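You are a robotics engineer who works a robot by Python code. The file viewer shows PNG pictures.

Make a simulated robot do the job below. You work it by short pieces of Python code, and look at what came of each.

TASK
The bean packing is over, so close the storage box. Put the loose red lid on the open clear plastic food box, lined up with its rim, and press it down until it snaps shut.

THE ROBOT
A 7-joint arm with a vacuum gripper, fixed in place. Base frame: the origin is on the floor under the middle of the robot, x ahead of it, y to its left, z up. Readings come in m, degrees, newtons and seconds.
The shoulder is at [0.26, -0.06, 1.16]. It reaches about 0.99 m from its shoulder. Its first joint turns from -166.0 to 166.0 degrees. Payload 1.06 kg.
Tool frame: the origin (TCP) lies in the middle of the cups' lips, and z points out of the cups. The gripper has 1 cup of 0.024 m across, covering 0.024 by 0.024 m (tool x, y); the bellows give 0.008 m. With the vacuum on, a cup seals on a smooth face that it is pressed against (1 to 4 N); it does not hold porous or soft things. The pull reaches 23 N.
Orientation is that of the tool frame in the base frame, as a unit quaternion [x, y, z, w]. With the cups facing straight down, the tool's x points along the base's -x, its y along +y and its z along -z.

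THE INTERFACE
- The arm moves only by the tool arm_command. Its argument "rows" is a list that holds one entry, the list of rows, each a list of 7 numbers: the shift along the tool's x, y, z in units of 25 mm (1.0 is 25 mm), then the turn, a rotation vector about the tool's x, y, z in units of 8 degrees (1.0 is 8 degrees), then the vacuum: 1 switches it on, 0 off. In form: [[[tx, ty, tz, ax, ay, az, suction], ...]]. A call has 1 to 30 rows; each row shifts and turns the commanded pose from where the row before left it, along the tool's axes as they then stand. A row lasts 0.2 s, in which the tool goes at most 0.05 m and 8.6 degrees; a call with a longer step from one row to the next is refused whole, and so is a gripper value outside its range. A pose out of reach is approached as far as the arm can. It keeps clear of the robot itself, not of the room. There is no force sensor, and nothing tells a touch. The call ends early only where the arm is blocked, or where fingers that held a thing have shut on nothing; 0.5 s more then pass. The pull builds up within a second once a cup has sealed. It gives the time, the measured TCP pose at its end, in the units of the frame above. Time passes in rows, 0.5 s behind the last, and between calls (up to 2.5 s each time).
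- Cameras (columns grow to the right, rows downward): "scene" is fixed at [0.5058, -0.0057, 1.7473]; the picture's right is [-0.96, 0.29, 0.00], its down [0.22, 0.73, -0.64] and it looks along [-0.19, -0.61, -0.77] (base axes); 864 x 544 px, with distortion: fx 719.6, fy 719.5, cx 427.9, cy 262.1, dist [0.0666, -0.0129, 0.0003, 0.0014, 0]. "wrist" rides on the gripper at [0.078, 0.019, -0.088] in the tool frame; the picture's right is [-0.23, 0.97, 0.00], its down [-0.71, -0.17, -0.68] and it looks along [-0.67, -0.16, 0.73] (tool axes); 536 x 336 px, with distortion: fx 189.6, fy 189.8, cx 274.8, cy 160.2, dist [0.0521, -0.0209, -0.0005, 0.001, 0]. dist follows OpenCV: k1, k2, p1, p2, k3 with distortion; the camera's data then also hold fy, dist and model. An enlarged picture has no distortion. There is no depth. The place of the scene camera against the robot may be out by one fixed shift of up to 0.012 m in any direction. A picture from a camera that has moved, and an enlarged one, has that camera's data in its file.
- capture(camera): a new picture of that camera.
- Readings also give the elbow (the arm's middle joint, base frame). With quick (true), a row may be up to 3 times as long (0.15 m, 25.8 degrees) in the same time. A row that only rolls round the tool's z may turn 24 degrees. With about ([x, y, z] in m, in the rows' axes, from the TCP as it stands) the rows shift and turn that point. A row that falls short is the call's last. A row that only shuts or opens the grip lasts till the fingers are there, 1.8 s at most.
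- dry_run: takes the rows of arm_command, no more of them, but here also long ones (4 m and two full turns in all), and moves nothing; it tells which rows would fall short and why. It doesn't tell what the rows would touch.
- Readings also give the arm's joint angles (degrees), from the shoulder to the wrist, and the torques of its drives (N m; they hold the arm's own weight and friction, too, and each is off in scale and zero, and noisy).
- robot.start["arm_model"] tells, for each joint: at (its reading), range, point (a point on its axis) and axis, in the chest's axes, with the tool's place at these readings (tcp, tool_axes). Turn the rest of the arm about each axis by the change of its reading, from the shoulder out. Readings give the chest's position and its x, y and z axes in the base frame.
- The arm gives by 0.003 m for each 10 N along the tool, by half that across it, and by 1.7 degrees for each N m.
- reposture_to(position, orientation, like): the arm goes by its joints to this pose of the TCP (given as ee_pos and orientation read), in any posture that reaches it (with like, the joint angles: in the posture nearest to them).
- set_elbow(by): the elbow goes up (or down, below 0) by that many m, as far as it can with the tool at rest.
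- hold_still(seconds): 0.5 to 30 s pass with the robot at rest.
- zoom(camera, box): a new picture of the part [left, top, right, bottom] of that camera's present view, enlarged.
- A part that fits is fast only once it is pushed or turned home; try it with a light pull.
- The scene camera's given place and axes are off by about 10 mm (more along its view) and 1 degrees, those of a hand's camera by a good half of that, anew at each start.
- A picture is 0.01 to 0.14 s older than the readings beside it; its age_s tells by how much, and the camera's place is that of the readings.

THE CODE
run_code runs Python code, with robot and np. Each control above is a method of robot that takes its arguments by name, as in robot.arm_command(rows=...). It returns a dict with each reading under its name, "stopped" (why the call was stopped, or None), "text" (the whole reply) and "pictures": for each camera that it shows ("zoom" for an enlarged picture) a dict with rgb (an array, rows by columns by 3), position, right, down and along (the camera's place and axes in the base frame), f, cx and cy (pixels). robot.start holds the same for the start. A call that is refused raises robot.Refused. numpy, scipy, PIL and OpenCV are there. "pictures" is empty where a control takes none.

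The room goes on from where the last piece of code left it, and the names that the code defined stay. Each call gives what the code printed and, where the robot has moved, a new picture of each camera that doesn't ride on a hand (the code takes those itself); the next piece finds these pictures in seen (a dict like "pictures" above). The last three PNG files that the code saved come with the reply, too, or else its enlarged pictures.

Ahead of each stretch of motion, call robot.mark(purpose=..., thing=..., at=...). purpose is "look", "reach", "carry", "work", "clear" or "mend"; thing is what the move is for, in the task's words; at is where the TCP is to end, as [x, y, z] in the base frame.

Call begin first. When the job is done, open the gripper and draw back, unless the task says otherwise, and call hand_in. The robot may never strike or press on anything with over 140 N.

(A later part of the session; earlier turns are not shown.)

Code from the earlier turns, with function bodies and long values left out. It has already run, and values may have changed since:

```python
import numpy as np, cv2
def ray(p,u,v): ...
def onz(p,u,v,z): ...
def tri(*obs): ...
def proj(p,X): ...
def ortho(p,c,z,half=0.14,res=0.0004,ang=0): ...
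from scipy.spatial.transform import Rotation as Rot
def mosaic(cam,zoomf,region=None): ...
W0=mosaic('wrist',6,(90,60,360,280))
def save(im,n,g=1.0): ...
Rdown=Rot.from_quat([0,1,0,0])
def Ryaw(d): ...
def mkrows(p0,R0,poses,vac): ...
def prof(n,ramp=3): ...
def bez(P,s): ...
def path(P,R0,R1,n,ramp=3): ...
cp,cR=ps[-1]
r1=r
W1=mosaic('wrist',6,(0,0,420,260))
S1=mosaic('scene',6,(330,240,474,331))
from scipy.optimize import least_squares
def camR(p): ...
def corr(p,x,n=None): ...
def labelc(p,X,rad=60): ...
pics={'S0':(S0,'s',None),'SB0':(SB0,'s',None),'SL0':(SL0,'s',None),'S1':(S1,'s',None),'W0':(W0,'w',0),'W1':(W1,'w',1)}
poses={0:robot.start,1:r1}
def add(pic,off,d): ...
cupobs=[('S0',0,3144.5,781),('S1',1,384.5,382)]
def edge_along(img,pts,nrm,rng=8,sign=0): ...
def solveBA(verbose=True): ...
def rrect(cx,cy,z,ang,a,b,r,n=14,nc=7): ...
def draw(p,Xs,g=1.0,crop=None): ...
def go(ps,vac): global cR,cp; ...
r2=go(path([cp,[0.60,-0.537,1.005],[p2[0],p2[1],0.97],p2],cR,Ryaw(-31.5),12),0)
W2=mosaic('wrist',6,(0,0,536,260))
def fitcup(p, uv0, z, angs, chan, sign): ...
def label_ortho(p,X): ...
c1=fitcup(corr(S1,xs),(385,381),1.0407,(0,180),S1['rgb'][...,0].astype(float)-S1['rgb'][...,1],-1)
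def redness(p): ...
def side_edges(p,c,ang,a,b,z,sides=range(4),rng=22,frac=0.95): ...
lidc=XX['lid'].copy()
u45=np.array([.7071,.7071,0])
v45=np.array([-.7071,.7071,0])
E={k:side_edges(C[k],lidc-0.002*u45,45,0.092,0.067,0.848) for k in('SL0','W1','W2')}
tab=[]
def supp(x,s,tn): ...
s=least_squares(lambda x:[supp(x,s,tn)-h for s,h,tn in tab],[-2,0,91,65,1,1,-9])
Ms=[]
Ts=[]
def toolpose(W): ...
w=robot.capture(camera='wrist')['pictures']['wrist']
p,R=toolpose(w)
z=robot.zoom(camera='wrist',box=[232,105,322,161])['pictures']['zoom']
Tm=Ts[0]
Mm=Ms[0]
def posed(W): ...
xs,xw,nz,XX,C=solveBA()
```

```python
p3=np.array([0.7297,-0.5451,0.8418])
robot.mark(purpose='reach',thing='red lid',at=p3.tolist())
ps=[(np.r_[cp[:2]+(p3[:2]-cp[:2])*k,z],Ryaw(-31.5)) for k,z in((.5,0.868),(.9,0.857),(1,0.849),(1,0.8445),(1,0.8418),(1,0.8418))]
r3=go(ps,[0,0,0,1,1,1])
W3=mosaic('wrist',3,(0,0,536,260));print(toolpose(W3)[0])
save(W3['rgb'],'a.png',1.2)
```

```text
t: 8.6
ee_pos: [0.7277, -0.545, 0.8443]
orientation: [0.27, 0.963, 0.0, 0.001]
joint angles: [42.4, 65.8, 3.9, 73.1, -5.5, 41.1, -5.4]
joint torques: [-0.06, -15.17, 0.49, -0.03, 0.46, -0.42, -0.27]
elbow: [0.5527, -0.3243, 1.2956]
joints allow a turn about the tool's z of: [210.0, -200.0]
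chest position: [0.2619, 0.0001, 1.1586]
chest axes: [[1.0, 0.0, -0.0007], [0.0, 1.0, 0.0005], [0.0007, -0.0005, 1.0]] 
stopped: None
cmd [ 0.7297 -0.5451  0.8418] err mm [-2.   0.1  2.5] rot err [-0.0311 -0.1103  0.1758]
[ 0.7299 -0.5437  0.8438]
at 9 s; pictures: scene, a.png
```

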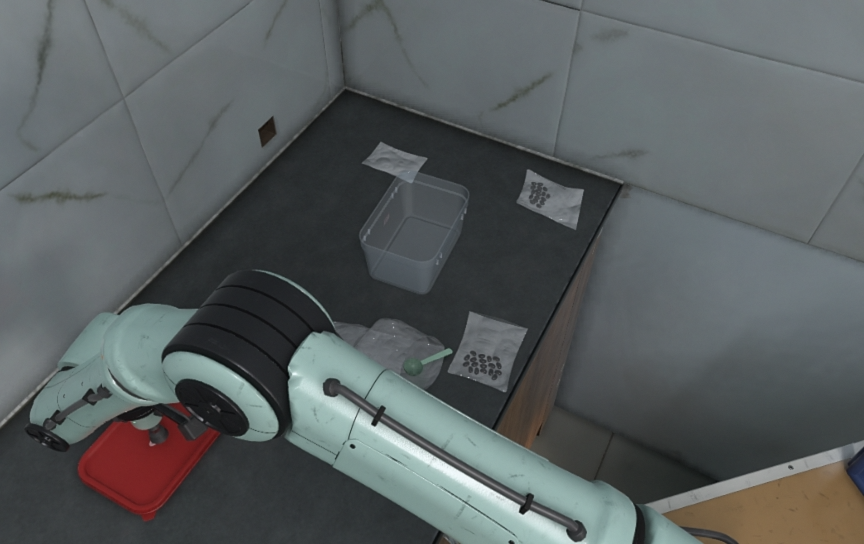

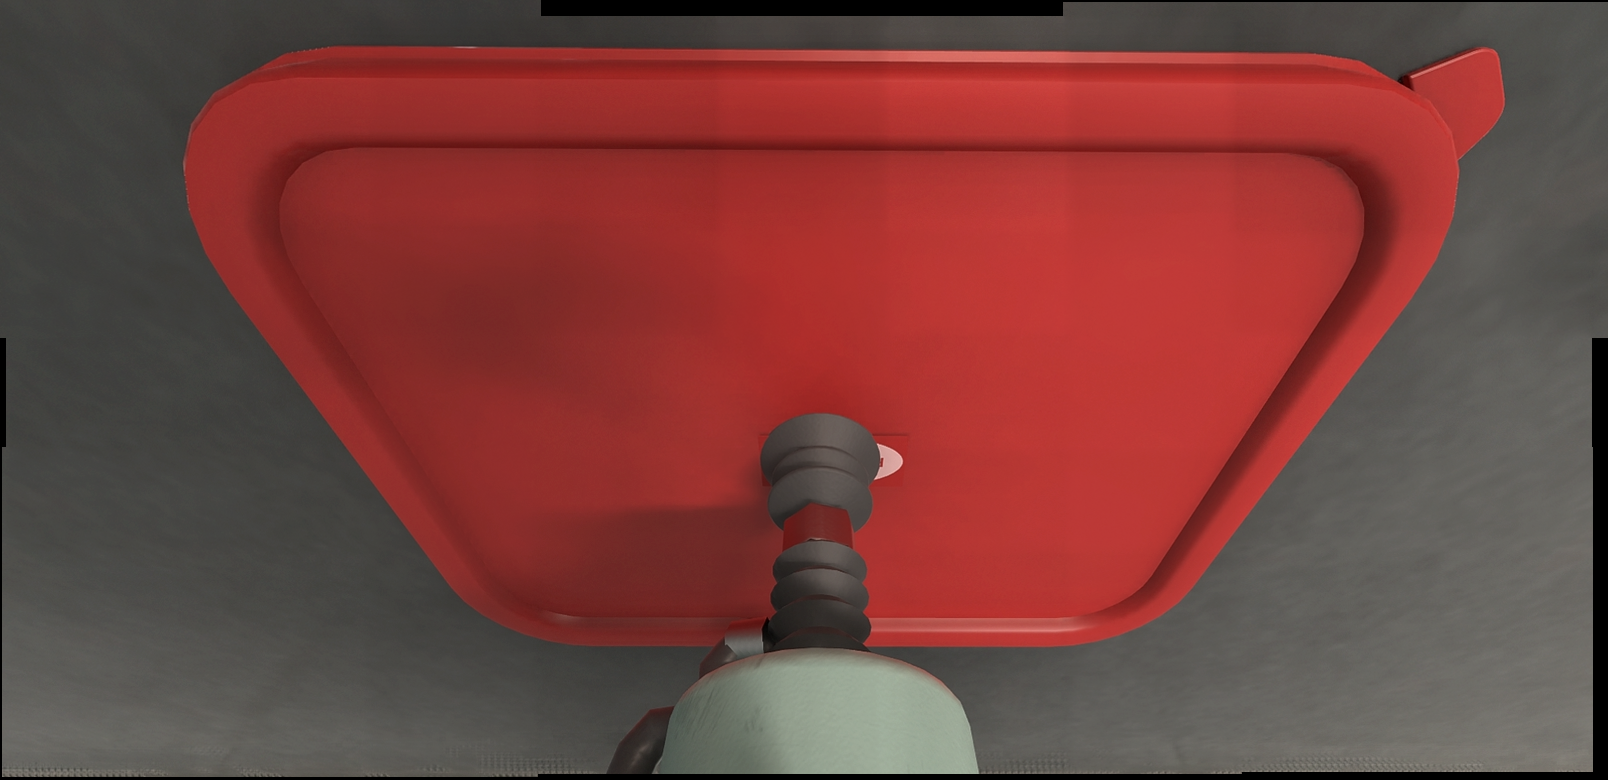

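```python
robot.mark(purpose='carry',thing='red lid',at=[0.3043,-0.762,0.938])
p4=np.array([0.715,-0.5525,0.92])
r4=go(path([cp,[cp[0],cp[1],0.885],p4],cR,Ryaw(-31.2),6,ramp=3),1)
W4=mosaic('wrist',3,(0,0,536,260));print(toolpose(W4)[0])
save(W4['rgb'],'a.png',1.2)
```

```text
t: 10.9
ee_pos: [0.7131, -0.552, 0.9202]
orientation: [0.27, 0.963, -0.001, -0.001]
joint angles: [43.6, 58.0, 3.8, 76.2, -4.8, 46.1, -7.0]
joint torques: [0.3, -16.14, 0.18, -0.83, 0.25, -0.28, -0.22]
elbow: [0.5317, -0.3121, 1.3436]
joints allow a turn about the tool's z of: [210.0, -200.0]
chest position: [0.262, 0.0, 1.1586]
chest axes: [[1.0, 0.0, -0.0009], [0.0, 1.0, 0.0006], [0.0009, -0.0006, 1.0]] 
stopped: None
cmd [ 0.715  -0.5525  0.92  ] err mm [-1.9  0.5  0.2] rot err [-0.0795  0.1412 -0.1242]
[ 0.715  -0.5518  0.9189]
at 11 s; pictures: scene, a.png
```

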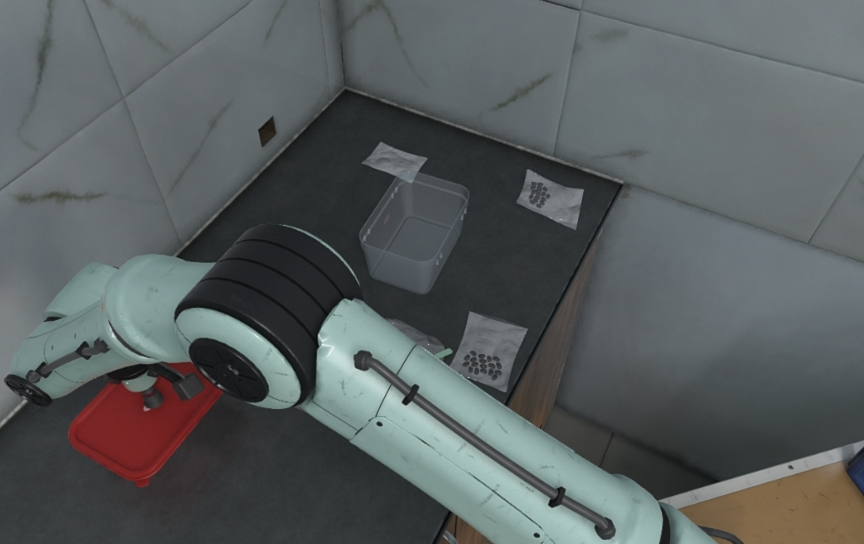

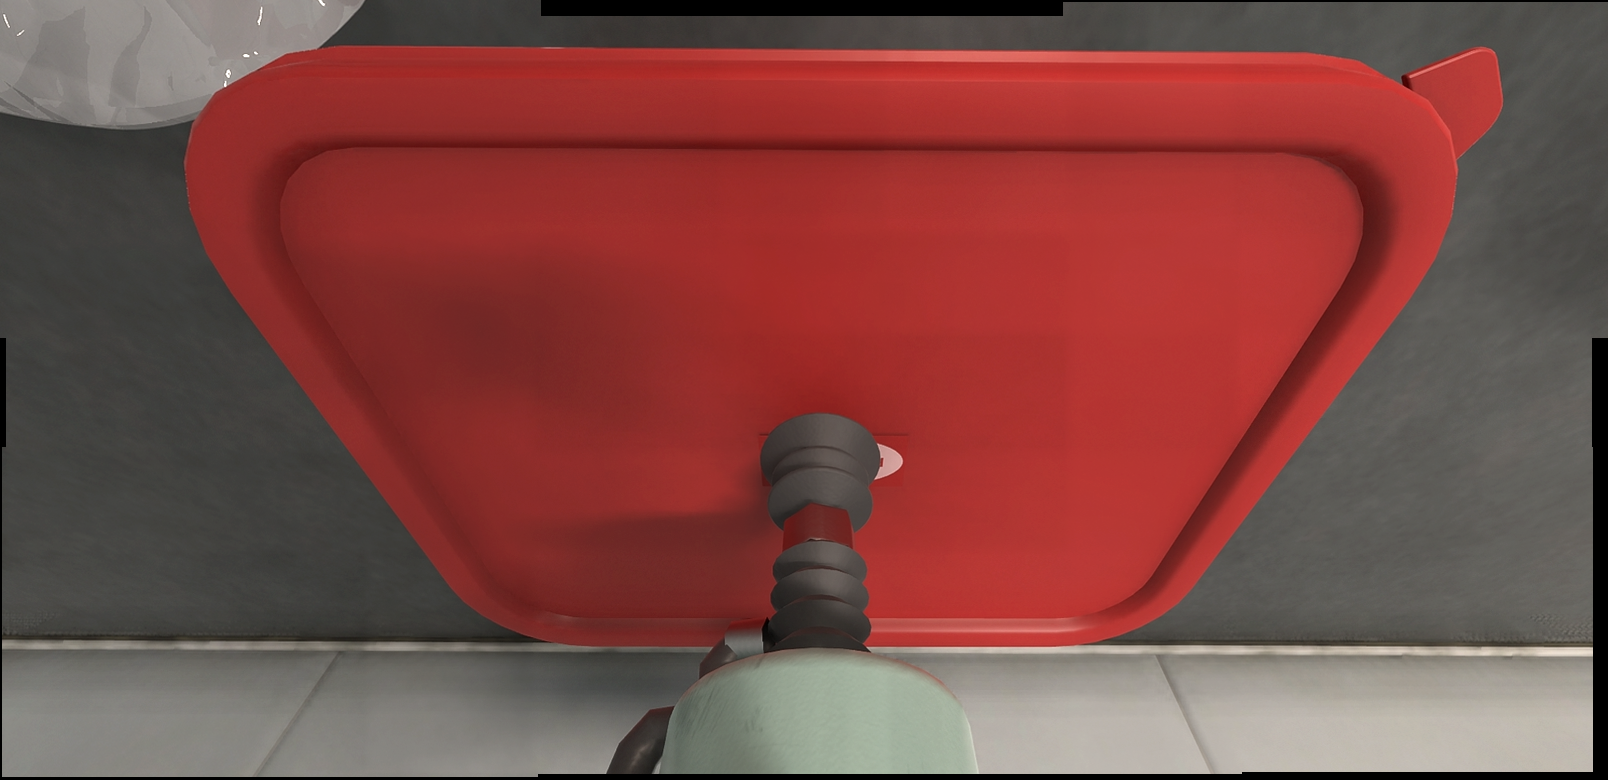

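```python
def lid_in(p,c0,ang,z,rng=12):
    u=np.array([np.cos(np.radians(ang)),np.sin(np.radians(ang)),0]);v=np.array([-u[1],u[0],0]);out=[]
    for s,e in side_edges(p,c0,ang,0.092,0.067,z,rng=rng):
        if len(e)<8: continue
        n=[u,v,-u,-v][s];t=np.cross([0,0,1],n)
        Q=np.array([onz(p,*x,z) for x in e])-c0;h=Q@n;tt=Q@t
        f=least_squares(lambda x:(x[0]+x[1]*tt-h)*1e4,[np.median(h),0],loss='cauchy').x
        tn=(f[0]-(p['position']-c0)@n)/(p['position'][2]-z)
        out.append((s,f[0]*1e3,tn,-np.degrees(f[1])))
    return out
c0=XX['lid']-0.0023*u45-0.0003*v45
tab=sum([lid_in(C[k],c0,45,XX['lid'][2]+0.0035,rng=30) for k in('SL0','W1','W2')],[])
s=least_squares(lambda x:[supp(x,s,tn)-h for s,h,tn,_ in tab],[0,0,91,65,1,1,-9],loss='soft_l1',f_scale=.1);print(c0,s.x,s.fun);LM=s.x;print(np.array(tab))
c4=corr(W4,xw);T4,R4=toolpose(W4)
t4=lid_in(c4,T4,45.3,T4[2]+0.004);print(np.array(t4))
s=least_squares(lambda x:[supp([x[0],x[1],LM[2],LM[3],LM[4]+x[2],LM[5],LM[6]+x[2]],s,tn)-h for s,h,tn,_ in t4],[0,0,0]);print(s.x,s.fun)
print(np.degrees((R4*Rdown.inv()).as_rotvec()),np.degrees((toolpose(W3)[1]*Rdown.inv()).as_rotvec()))
bc=(XX['r2']+XX['l3']+XX['r1']+XX['l4'])/4;d=XX['l3']-XX['l1'];bang=np.degrees(np.arctan2(d[1],d[0]));print(bc,bang)
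rim=rrect(bc[0],bc[1],0.9341,bang,0.0903,0.064,0.025)[0]
save(draw(C['SB0'],[rim],2),'a.png');save(draw(C['W1'],[rim],1.5,(0,380,1150,1100)),'b.png')
```

```text
[ 0.7292 -0.5443  0.8453] [  0.2916  -0.0193  91.7334  65.6538   1.0204   1.8176 -10.0321] [-0.0004 -0.2265 -0.539  -0.006  -0.4645  0.0549  0.0004 -0.2321  0.5167
  0.0481  0.4807  0.4706]
[[ 0.     95.3473 -0.1499  0.0612]
 [ 1.     72.8129 -0.5118  0.0661]
 [ 2.     92.0501  0.3578  0.0441]
 [ 3.     65.8939  0.6657  0.0558]
 [ 0.     93.0357  1.1484  0.1705]
 [ 1.     76.2643 -0.8839  0.0083]
 [ 2.     97.9508 -0.4677  0.0265]
 [ 3.     66.6486  1.3932 -0.1887]
 [ 0.     91.8035  0.7973  0.1191]
 [ 1.     68.3596 -0.0953  0.0794]
 [ 2.     91.254   0.7937 -0.0548]
 [ 3.     65.8381  1.2616  0.0971]]
[[ 0.     92.2754  1.0787 -0.4774]
 [ 1.     67.3985 -0.1174 -0.2076]
 [ 2.     91.9646  1.0956 -0.0914]
 [ 3.     65.7997  1.6893  0.1476]]
[ 0.1573 -0.6758 -0.5272] [-0.4604  0.6368 -0.4604  0.6368]
[ -0.099    0.1445 -31.3712] [ -0.0853  -0.2038 -31.3194]
[ 0.3043 -0.762   0.9106] 50.18305211003904
at 11 s; pictures: a.png, b.png
```

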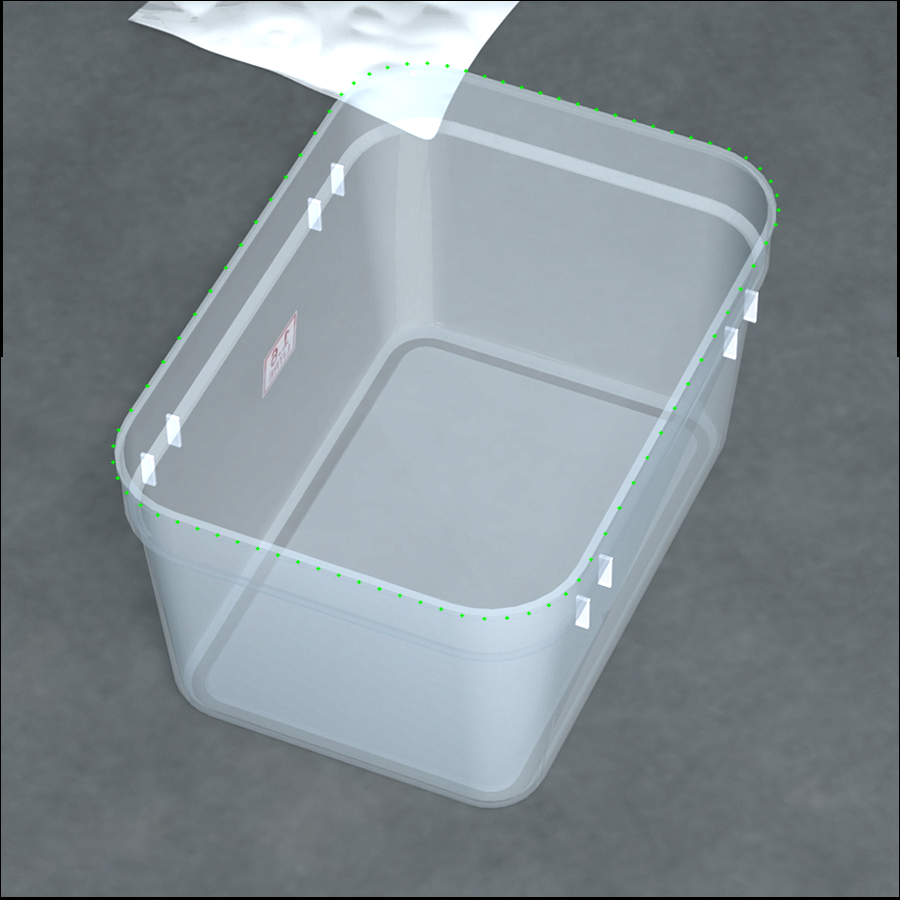

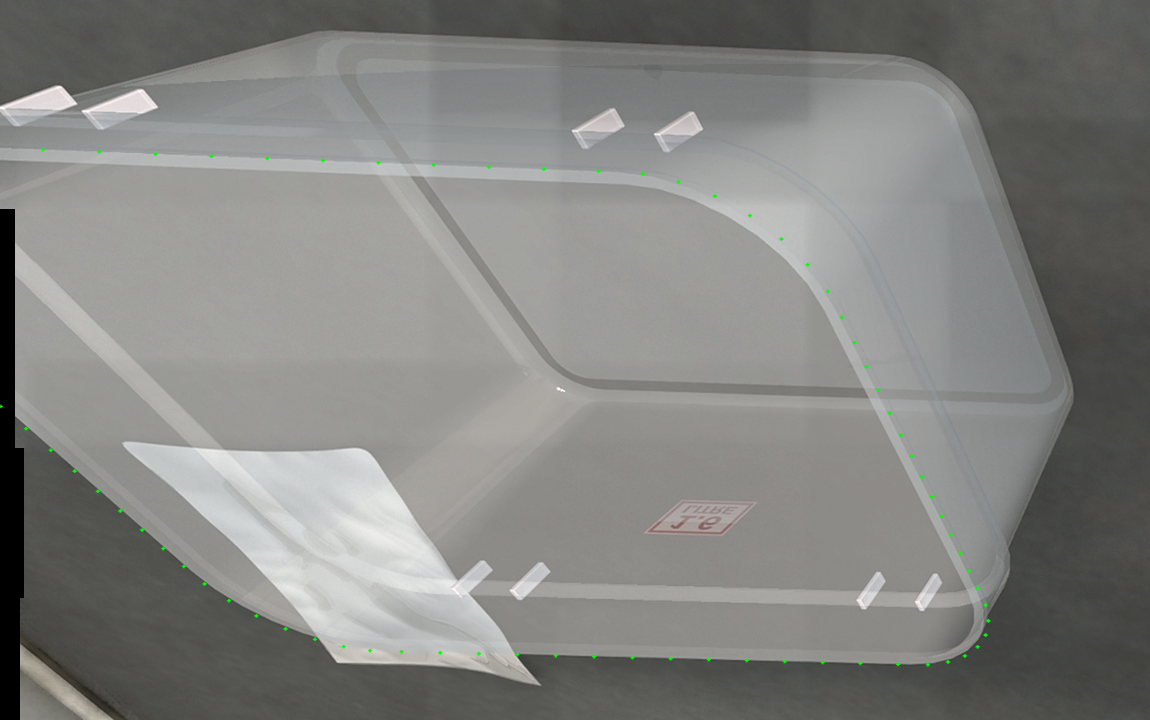

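```python
robot.mark(purpose='carry',thing='red lid',at=[0.304,-0.7624,0.936])
p5=np.array([0.304,-0.7624,0.948])
ps=path([cp,[0.675,-0.573,0.995],[0.312,-0.758,1.025],p5],cR,Ryaw(-26.4),16,ramp=4)
print(np.array([p for p,_ in ps]))
r5=go(ps,1)
W5=mosaic('wrist',6,(0,0,536,336));print(toolpose(W5)[0])
S5=mosaic('scene',6,(340,160,490,310))
save(cv2.resize(W5['rgb'],None,fx=.5,fy=.5,interpolation=cv2.INTER_AREA),'a.png',1.2)
save(draw(corr(S5,xs),[rim,np.array([toolpose(W5)[0]])],2),'b.png')
```

```text
[[ 0.7119 -0.5541  0.9249]
 [ 0.7013 -0.5595  0.9357]
 [ 0.681  -0.5699  0.9487]
 [ 0.6508 -0.5853  0.9616]
 [ 0.6162 -0.603   0.9721]
 [ 0.5809 -0.6209  0.98  ]
 [ 0.5454 -0.6391  0.9859]
 [ 0.5097 -0.6573  0.99  ]
 [ 0.4738 -0.6756  0.9924]
 [ 0.4379 -0.6939  0.993 ]
 [ 0.402  -0.7122  0.9914]
 [ 0.3663 -0.7304  0.9867]
 [ 0.335  -0.7465  0.9781]
 [ 0.3143 -0.7571  0.9662]
 [ 0.3053 -0.7617  0.9538]
 [ 0.304  -0.7624  0.948 ]]
t: 14.7
ee_pos: [0.3031, -0.7617, 0.9488]
orientation: [0.229, 0.973, -0.003, -0.002]
joint angles: [84.8, 59.6, 7.4, 67.5, -8.2, 53.2, -49.7]
joint torques: [0.5, -15.58, -0.05, -0.54, 0.4, -0.26, -0.22]
elbow: [0.2982, -0.4329, 1.3341]
joints allow a turn about the tool's z of: [250.0, -150.0]
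chest position: [0.2618, -0.0003, 1.1586]
chest axes: [[1.0, -0.0001, -0.0007], [0.0001, 1.0, 0.0008], [0.0007, -0.0008, 1.0]] 
stopped: None
cmd [ 0.304  -0.7624  0.948 ] err mm [-0.9  0.7  0.8] rot err [-0.2825  0.3018 -0.0876]
[ 0.3031 -0.7622  0.9483]
at 15 s; pictures: scene, a.png, b.png
```

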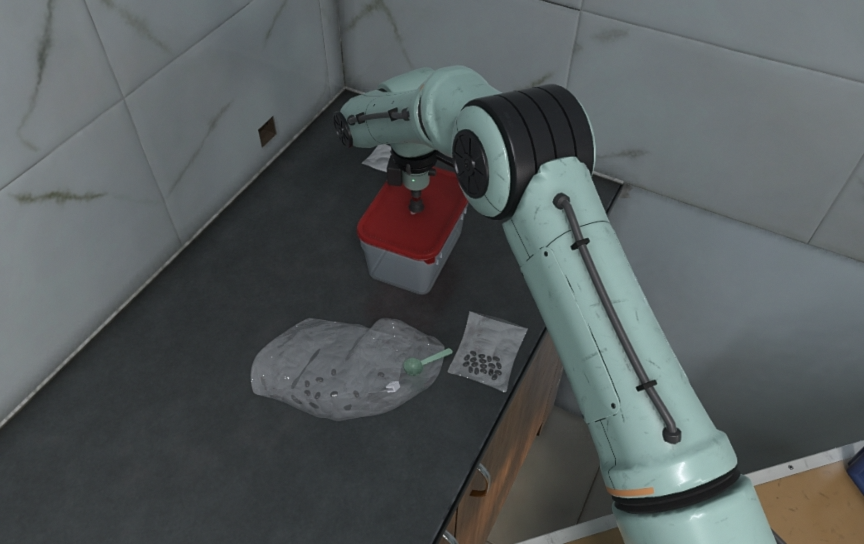

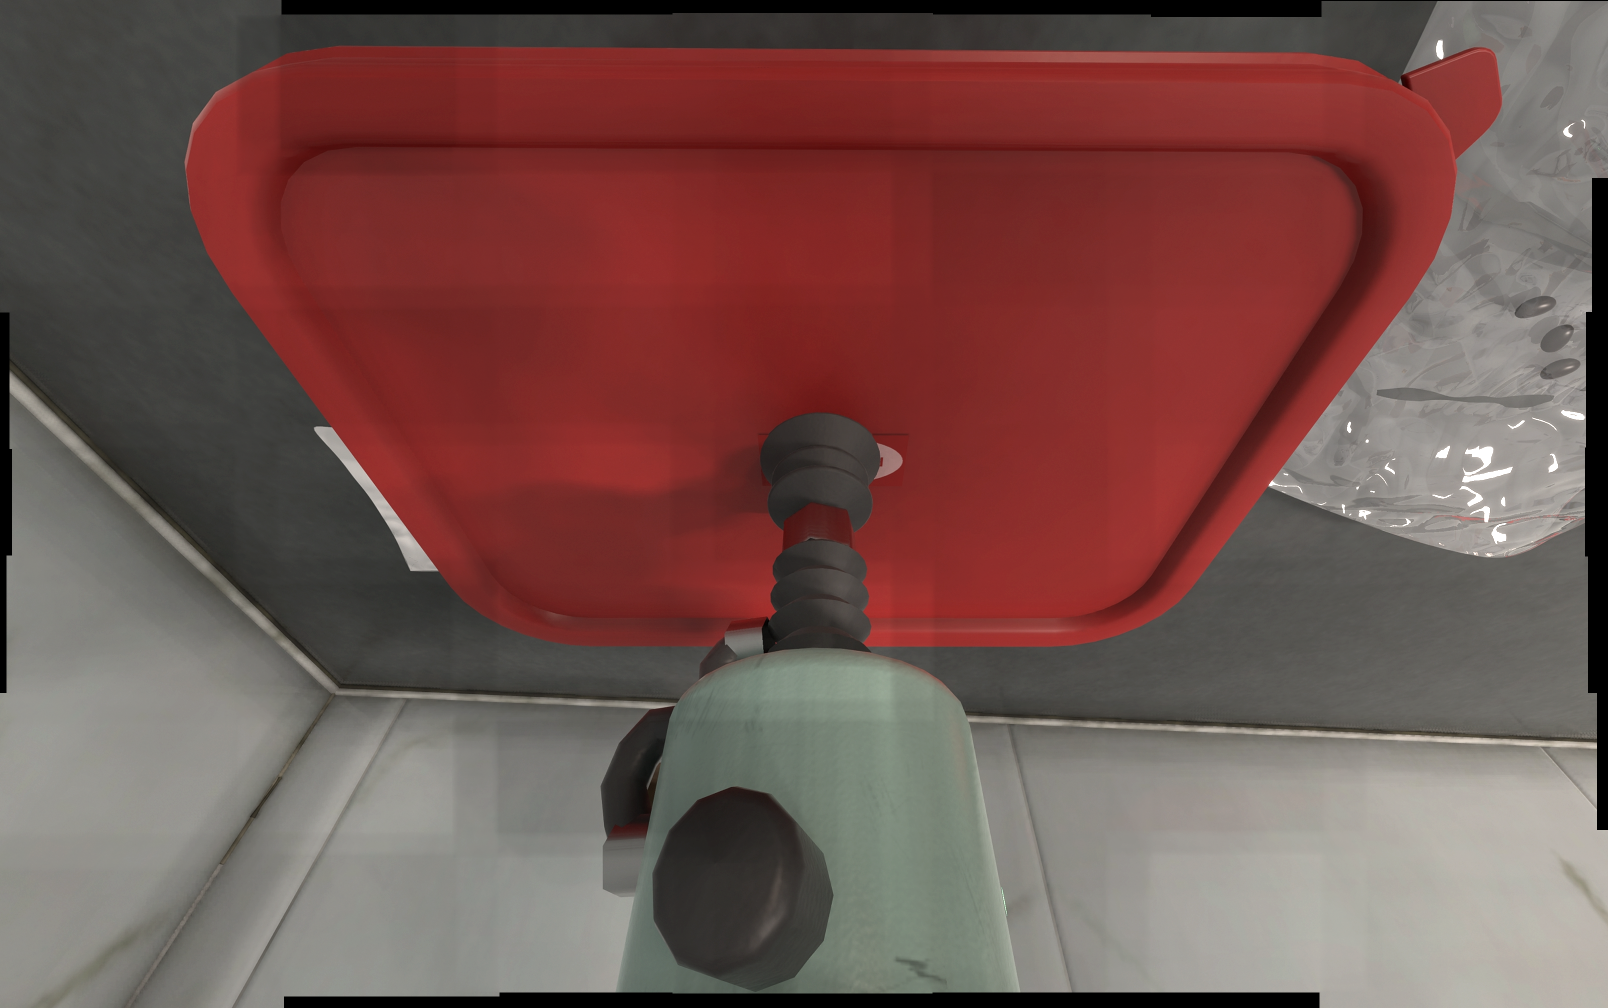

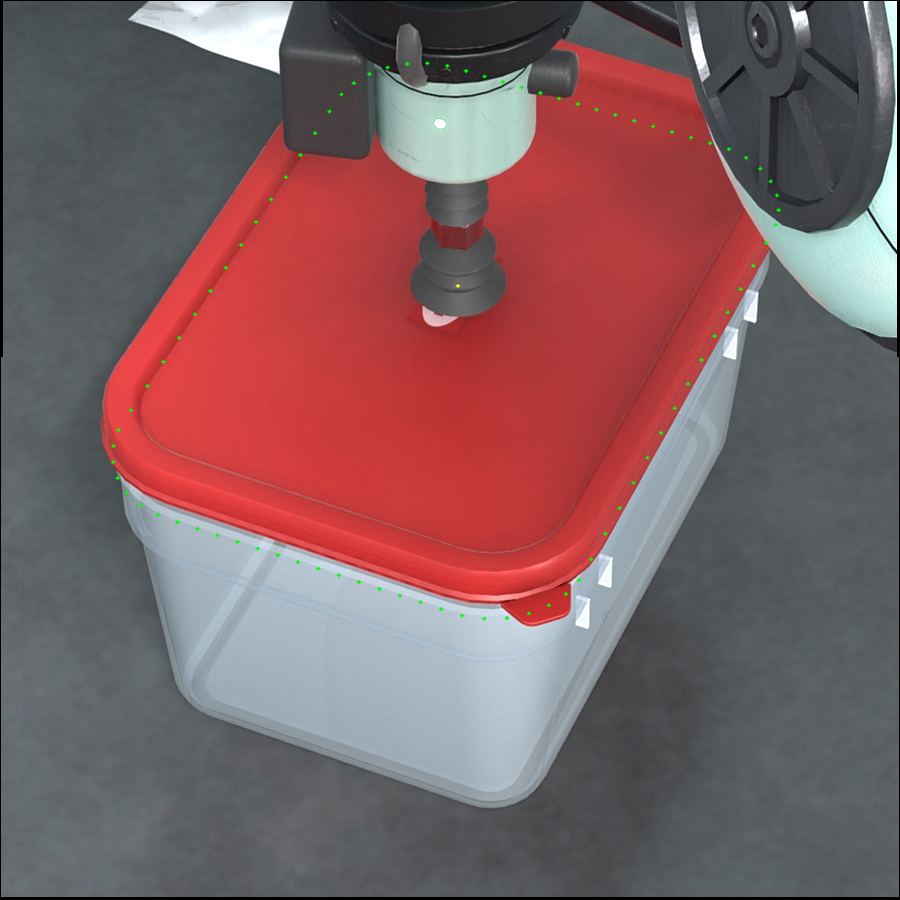

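```python
c5=corr(W5,xw);tiles=[];cen={}
for k in('B1','B4','b4','b5','b6'):
    u,v=proj(c5,XX[k])[0];print(k,u,v);u,v=int(u),int(v);cen[k]=(u-50,v-50)
    tiles.append(cv2.resize(W5['rgb'][v-50:v+50,u-50:u+50],None,fx=3,fy=3,interpolation=cv2.INTER_CUBIC))
save(np.hstack(tiles),'a.png',1.4)
cc5=fitcup(corr(S5,xs),(459,281.5),0.9483,(-30,210),redness(S5),1);print(proj(corr(S5,xs),toolpose(W5)[0]))
for z in(0.9515,0.9525,0.9535):
    t5=lid_in(corr(S5,xs),bc,bang,z,rng=25);print(np.array(t5),[h-supp([0,0,*LM[2:]],s,tn) for s,h,tn,_ in t5])
```

```text
B1 627.3292689635082 857.4542709308971
B4 822.1700145667228 1143.144411093154
b4 3080.517526943744 614.3725008411448
b5 3118.05932121587 678.6270729433231
b6 3128.5189715404676 738.1403136421052
r 0.012415169023090401 rms 0.2426747662428391 [457.9059 282.1553]
[[457.4329 285.39  ]]
[[ 0.     99.3858 -0.7734 -0.1242]
 [ 1.     70.9666 -0.317  -0.2359]
 [ 2.     94.6619  1.0163 -0.3619]
 [ 3.     65.9056  0.4883 -0.2414]] [np.float64(-1.9240215259711846), np.float64(0.31517873791423767), np.float64(2.4819859406927236), np.float64(0.1289935599048988)]
[[ 0.     97.7657 -0.7764 -0.2933]
 [ 1.     71.2915 -0.317  -0.2275]
 [ 2.     93.6195  1.0163 -0.3055]
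 [ 3.     65.4124  0.4883 -0.2682]] [np.float64(-3.574202751856035), np.float64(0.6402338397803362), np.float64(1.4395649562595452), np.float64(-0.36414470155091294)]
[[ 0.     84.9417 -0.7935 -0.3051]
 [ 1.     71.6176 -0.317  -0.2308]
 [ 2.     92.6182  1.0163 -0.2977]
 [ 3.     64.9239  0.4883 -0.2462]] [np.float64(-16.56951105474768), np.float64(0.9664104492683094), np.float64(0.43831637883958763), np.float64(-0.8526574111929506)]
at 15 s; pictures: a.png
```

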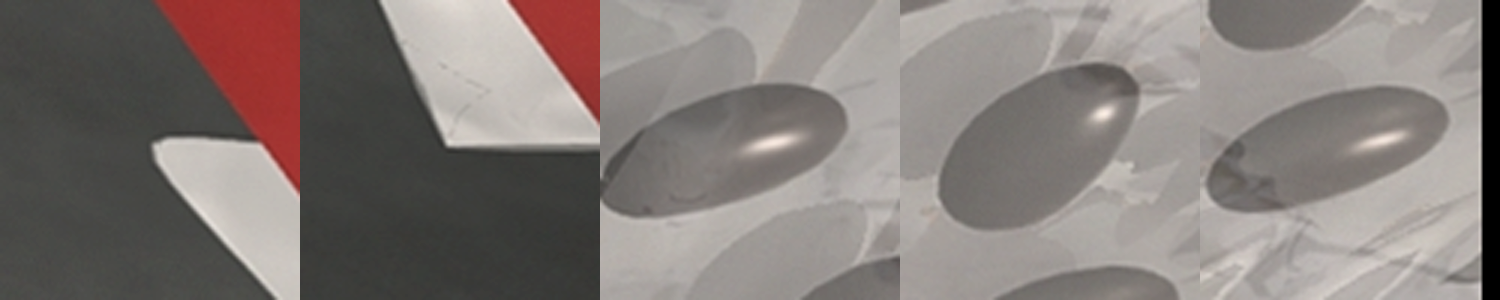

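```python
pk={'B1':(152,146),'B4':(446-300,149),'b4':(724-600,150),'b5':(1039-900,146.5),'b6':(1327.5-1200,149)}
pics['W5']=(W5,'w',3);pics['S5']=(S5,'s',None);poses[3]=posed(W5)
add('W5',(0,0),{k:(cen[k][0]+(u-1)/3,cen[k][1]+(v-1)/3) for k,(u,v) in pk.items()})
cupobs.append(('S5',3,*cc5))
xs,xw,nz,XX,C=solveBA()
bc=(XX['r2']+XX['l3']+XX['r1']+XX['l4'])/4;d=XX['l3']-XX['l1'];bang=np.degrees(np.arctan2(d[1],d[0]));print(bc,bang)
T5=poses[3]['ee_pos']+nz[3,:3];print(T5)
print('tilt',np.degrees((Rot.from_rotvec(nz[3,3:])*toolpose(W5)[1]*cR.inv()).as_rotvec()))
for k in('S5','W5'):
    t5=lid_in(C[k],bc,bang,T5[2]+0.004,rng=36 if k=='S5' else 25);print(np.array(t5),np.array([h-supp([0,0,*LM[2:]],s,tn) for s,h,tn,_ in t5]))
zr=bc[2]+0.0235
a=ortho(C['SB0'],bc,zr,half=0.11,res=0.00025,ang=bang)[100:780];b=ortho(C['S5'],bc,T5[2]+0.0045,half=0.11,res=0.00025,ang=bang)[100:780]
save(a,'a.png',2);save(b,'b.png',2)
```

```text
cost 10.295621392057233 rms 0.2604374501092904
xs [-0.0085  0.0002 -0.005   0.0019  0.0008 -0.0055  0.0016] [0.0021 0.0022 0.0039 0.0022 0.002  0.001  0.0039]
xw [ 0.0001  0.0017  0.0013 -0.      0.0061 -0.0005 -0.0001] [0.0002 0.0004 0.0007 0.0021 0.0019 0.0021 0.0019]
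[[ 0.     -0.0001  0.     -0.0003 -0.0016 -0.0011]
 [ 0.0002  0.0002 -0.0002  0.0003  0.001   0.0005]
 [-0.0001 -0.     -0.      0.      0.     -0.    ]
 [-0.0001 -0.0001  0.0002  0.0011 -0.0002  0.0007]] [ 0.0005 -0.    ]
cup res [ 0.193  -0.0766  0.5087 -0.1881 -0.0905  0.0708 -0.2593  0.3934]
A1 [-0.0221 -0.8147  0.8474] [0.0008 0.0011 0.0012]
A2 [ 0.0291 -0.732   0.8429] [0.0007 0.0009 0.0011]
B1 [ 0.2192 -0.9809  0.8404] [0.0008 0.0012 0.0012]
B3 [ 0.3419 -0.996   0.8464] [0.0007 0.0013 0.0013]
B4 [ 0.2913 -1.0504  0.841 ] [0.0008 0.0014 0.0013]
b0 [ 0.4133 -0.5236  0.8433] [0.0005 0.0006 0.0014]
b1 [ 0.4185 -0.55    0.843 ] [0.0004 0.0007 0.0013]
b2 [ 0.4603 -0.5293  0.8431] [0.0005 0.0006 0.0011]
b3 [ 0.4905 -0.5385  0.8431] [0.0005 0.0006 0.0012]
b4 [ 0.4836 -0.5741  0.8427] [0.0004 0.0006 0.001 ]
b5 [ 0.5055 -0.5677  0.8428] [0.0004 0.0006 0.001 ]
b6 [ 0.5239 -0.5663  0.8429] [0.0005 0.0006 0.001 ]
b7 [ 0.5263 -0.5515  0.8426] [0.0005 0.0007 0.0012]
b8 [ 0.5134 -0.543   0.8427] [0.0005 0.0007 0.0012]
bA1 [ 0.0425 -0.8216  0.8426] [0.0008 0.001  0.0011]
bA2 [ 0.0672 -0.804   0.8424] [0.0008 0.001  0.0011]
bA3 [ 0.0546 -0.8589  0.8425] [0.0008 0.0011 0.0012]
h1 [ 0.479  -1.0755  0.926 ] [0.0008 0.0015 0.0014]
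h2 [ 0.4794 -1.0765  0.8821] [0.0008 0.0016 0.0015]
h3 [ 0.5114 -1.044   0.8822] [0.0008 0.0015 0.0014]
h4 [ 0.5112 -1.0437  0.9259] [0.0008 0.0014 0.0014]
l1 [ 0.3135 -0.8464  0.9099] [0.0005 0.0009 0.001 ]
l2 [ 0.3232 -0.835   0.9099] [0.0005 0.0009 0.001 ]
l3 [ 0.3795 -0.7674  0.9101] [0.0004 0.0008 0.001 ]
l4 [ 0.3891 -0.7561  0.91  ] [0.0004 0.0011 0.0012]
lab [ 0.3411 -0.8084  0.8866] [0.0005 0.0009 0.0011]
lid [ 0.7308 -0.5424  0.8451] [0.0006 0.0007 0.0012]
r1 [ 0.2194 -0.7677  0.9099] [0.0005 0.0007 0.0009]
r2 [ 0.229  -0.756   0.9102] [0.0005 0.0007 0.0009]
r3 [ 0.2854 -0.688   0.9108] [0.0008 0.0025 0.0029]
r4 [ 0.2952 -0.676   0.9115] [0.0007 0.0026 0.003 ]
[ 0.3043 -0.7618  0.9101] 50.15241750363364
[ 0.303  -0.7622  0.9485]
tilt [-0.1488  0.0584 -0.1377]
[[  0.     100.4502  -0.7709  -0.2476]
 [  1.      71.3798  -0.3154  -0.2526]
 [  2.      93.0587   1.0132  -0.2113]
 [  3.      65.1687   0.4864  -0.3235]] [-0.8345  0.7444  0.8811 -0.607 ]
[[ 0.     91.2042  1.0811 -0.3428]
 [ 1.     68.0902 -0.1186 -0.2544]
 [ 2.     92.3547  1.0907 -0.0973]
 [ 3.     65.1318  1.6949 -0.1413]] [-1.0239 -0.5714  0.1193 -1.5244]
at 15 s; pictures: a.png, b.png
```

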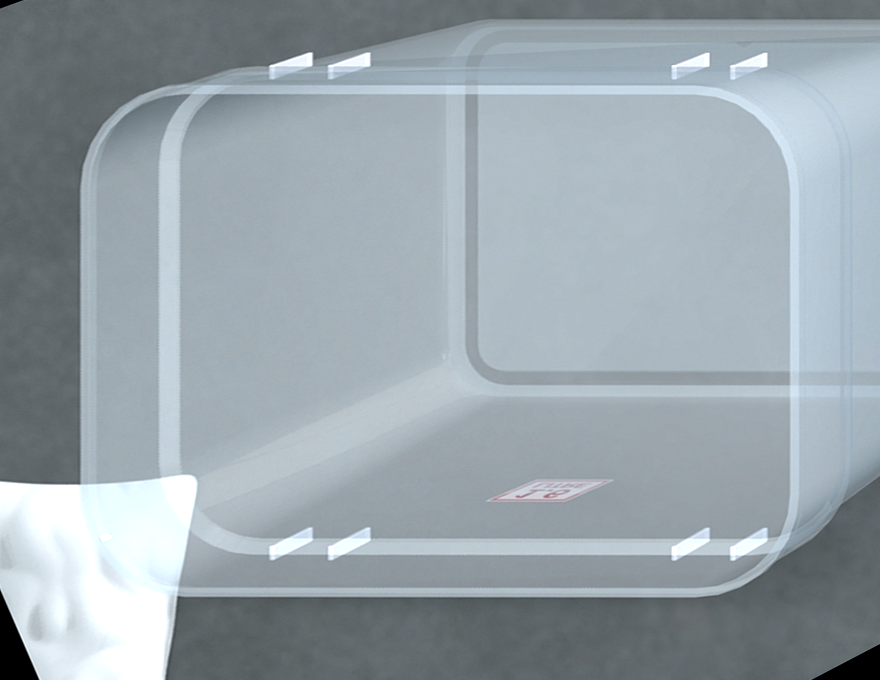

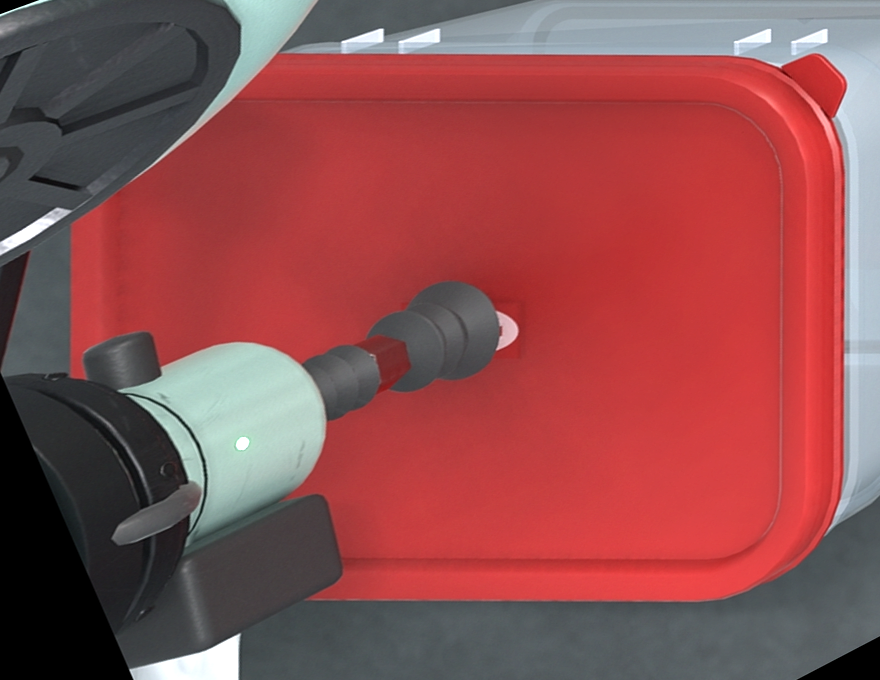

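```python
p6=np.array([0.305,-0.7623,0.932])
robot.mark(purpose='carry',thing='red lid',at=p6.tolist())
ps=[(np.r_[cp[:2]+(p6[:2]-cp[:2])*k,z],Ryaw(-26.4+0.25*k)) for k,z in((.7,0.9455),(1,0.9415),(1,0.938),(1,0.9345),(1,0.932))]
r6=go(ps,1)
def status(tag=''):
    w=robot.capture(camera='wrist')['pictures']['wrist'];T,R=toolpose(w);print('TCP',T,'tilt',np.degrees((R*cR.inv()).as_rotvec()))
    S=mosaic('scene',6,(340,160,490,310));c=corr(S,xs)
    t=lid_in(c,bc,bang,T[2]+0.004,rng=36);print(np.array(t),np.array([h-supp([0,0,*LM[2:]],s,tn) for s,h,tn,_ in t]))
    save(S['rgb'],'a.png',2);return S,T
S6,T6=status()
```

```text
t: 16.0
ee_pos: [0.3028, -0.7626, 0.9337]
orientation: [0.229, 0.973, -0.002, -0.001]
joint angles: [84.7, 61.0, 7.3, 67.2, -8.3, 52.1, -49.5]
joint torques: [0.28, -17.09, -0.1, -0.24, 0.37, -0.4, -0.18]
elbow: [0.301, -0.4386, 1.3262]
joints allow a turn about the tool's z of: [250.0, -150.0]
chest position: [0.2617, -0.0003, 1.1586]
chest axes: [[1.0, 0.0, -0.0006], [0.0, 1.0, 0.0009], [0.0006, -0.0009, 1.0]] 
stopped: None
cmd [ 0.305  -0.7623  0.932 ] err mm [-2.2 -0.3  1.7] rot err [-0.1974  0.1635 -0.3376]
TCP [ 0.3054 -0.7619  0.9323] tilt [-0.1579  0.0905 -0.4564]
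[[  0.     101.2427  -0.7546  -0.2557]
 [  1.      70.1571  -0.3106  -0.2727]
 [  2.      91.6887   0.9914  -0.2391]
 [  3.      66.3129   0.4781  -0.4102]] [ 0.1213 -0.4305 -0.473   0.541 ]
at 16 s; pictures: scene, a.png
```

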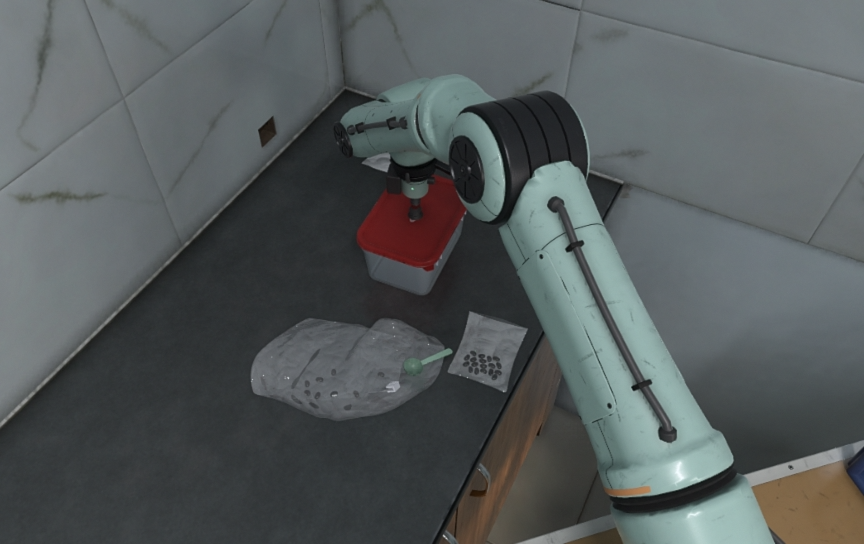

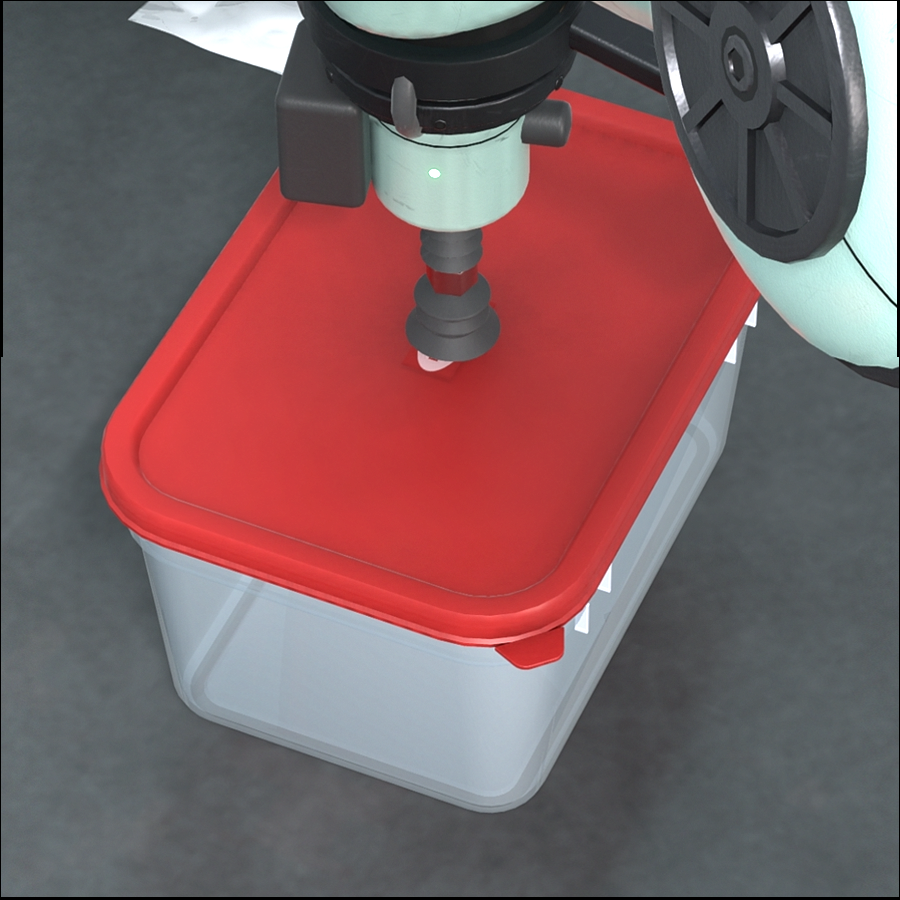

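```python
robot.mark(purpose='work',thing='red lid',at=[0.305,-0.7623,0.928])
ps=[(np.r_[cp[:2],z],cR) for z in(0.930,0.927,0.924,0.921,0.9185,0.917)]
r7=go(ps,1)
S7,T7=status()
```

```text
t: 17.5
ee_pos: [0.3043, -0.7611, 0.9281]
orientation: [0.225, 0.974, -0.004, -0.001]
joint angles: [84.7, 61.5, 7.3, 67.2, -8.5, 51.4, -49.9]
joint torques: [0.06, -3.52, -0.13, 6.53, 1.53, 0.22, -0.31]
elbow: [0.2993, -0.4419, 1.3218]
joints allow a turn about the tool's z of: [250.0, -150.0]
chest position: [0.2615, 0.0006, 1.1587]
chest axes: [[1.0, 0.0, -0.0005], [0.0, 1.0, 0.0001], [0.0005, -0.0001, 1.0]] 
stopped: None
cmd [ 0.305  -0.7623  0.917 ] err mm [-0.7  1.2 11.1] rot err [-0.4207  0.2154  0.135 ]
TCP [ 0.3044 -0.7622  0.9282] tilt [-0.3966  0.1417  0.0729]
[[ 0.     98.3531 -0.7544  0.1772]
 [ 1.     69.0641 -0.3104  0.164 ]
 [ 2.     95.0338  0.9906  0.2091]
 [ 3.     68.0572  0.4779  0.0583]] [-2.7664 -1.5215  2.8726  2.2854]
at 18 s; pictures: scene, a.png
```

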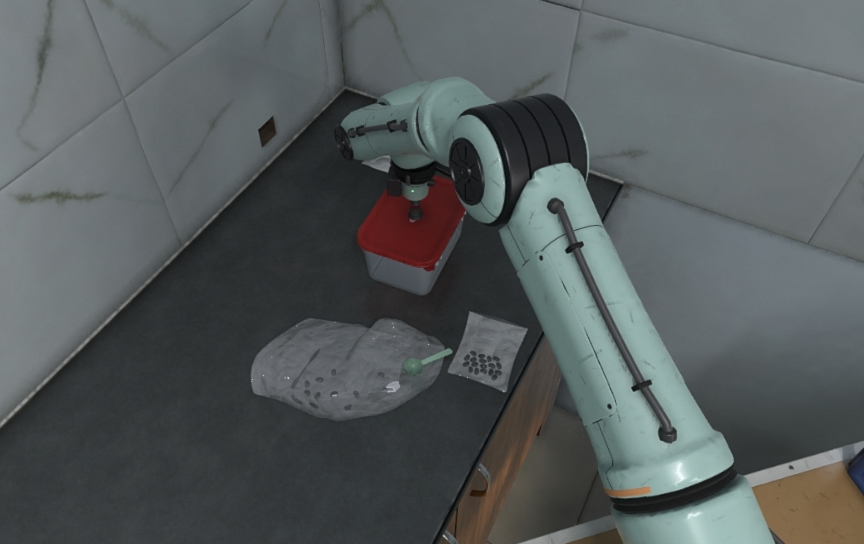

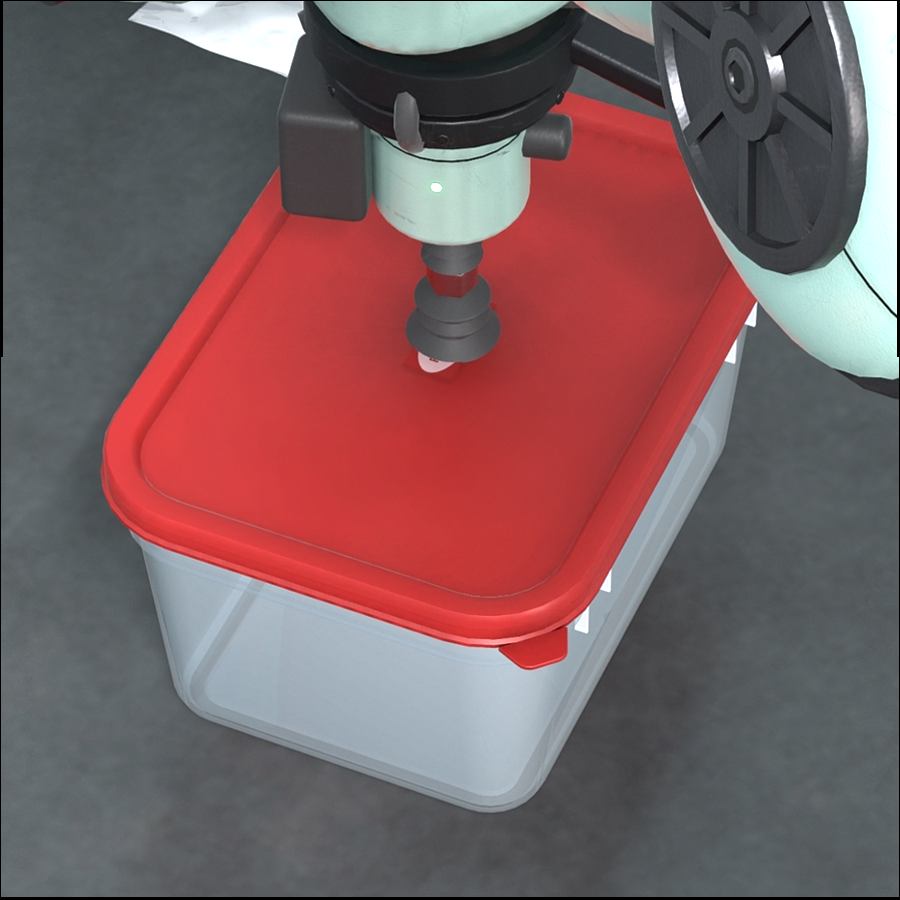

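```python
robot.mark(purpose='work',thing='red lid',at=[0.305,-0.7623,0.922])
ps=[(np.r_[cp[:2],z],cR) for z in(0.9145,0.9115,0.9085,0.9055,0.903)]
r8=go(ps,1)
S8,T8=status()
```

```text
t: 18.7
ee_pos: [0.3039, -0.763, 0.9223]
orientation: [0.225, 0.974, -0.006, 0.0]
joint angles: [84.6, 62.1, 7.2, 67.0, -8.6, 50.8, -49.9]
joint torques: [0.71, 5.75, -0.15, 8.5, 1.67, -1.08, -0.27]
elbow: [0.2995, -0.4423, 1.3212]
joints allow a turn about the tool's z of: [250.0, -150.0]
chest position: [0.261, 0.0014, 1.1602]
chest axes: [[1.0, 0.0, -0.0003], [0.0, 1.0, -0.0008], [0.0003, 0.0008, 1.0]] 
stopped: None
cmd [ 0.305  -0.7623  0.903 ] err mm [-1.1 -0.7 19.3] rot err [-0.67    0.1556  0.135 ]
TCP [ 0.3056 -0.762   0.9213] tilt [-0.5775  0.1662  0.0055]
[[  0.      93.9084  -0.7534   0.1896]
 [  1.      67.3495  -0.3099   0.1429]
 [  2.     100.7401   0.9892  -0.4236]
 [  3.      70.747    0.4771   0.0904]] [-7.2012 -3.2308  8.58    4.9756]
at 19 s; pictures: scene, a.png
```

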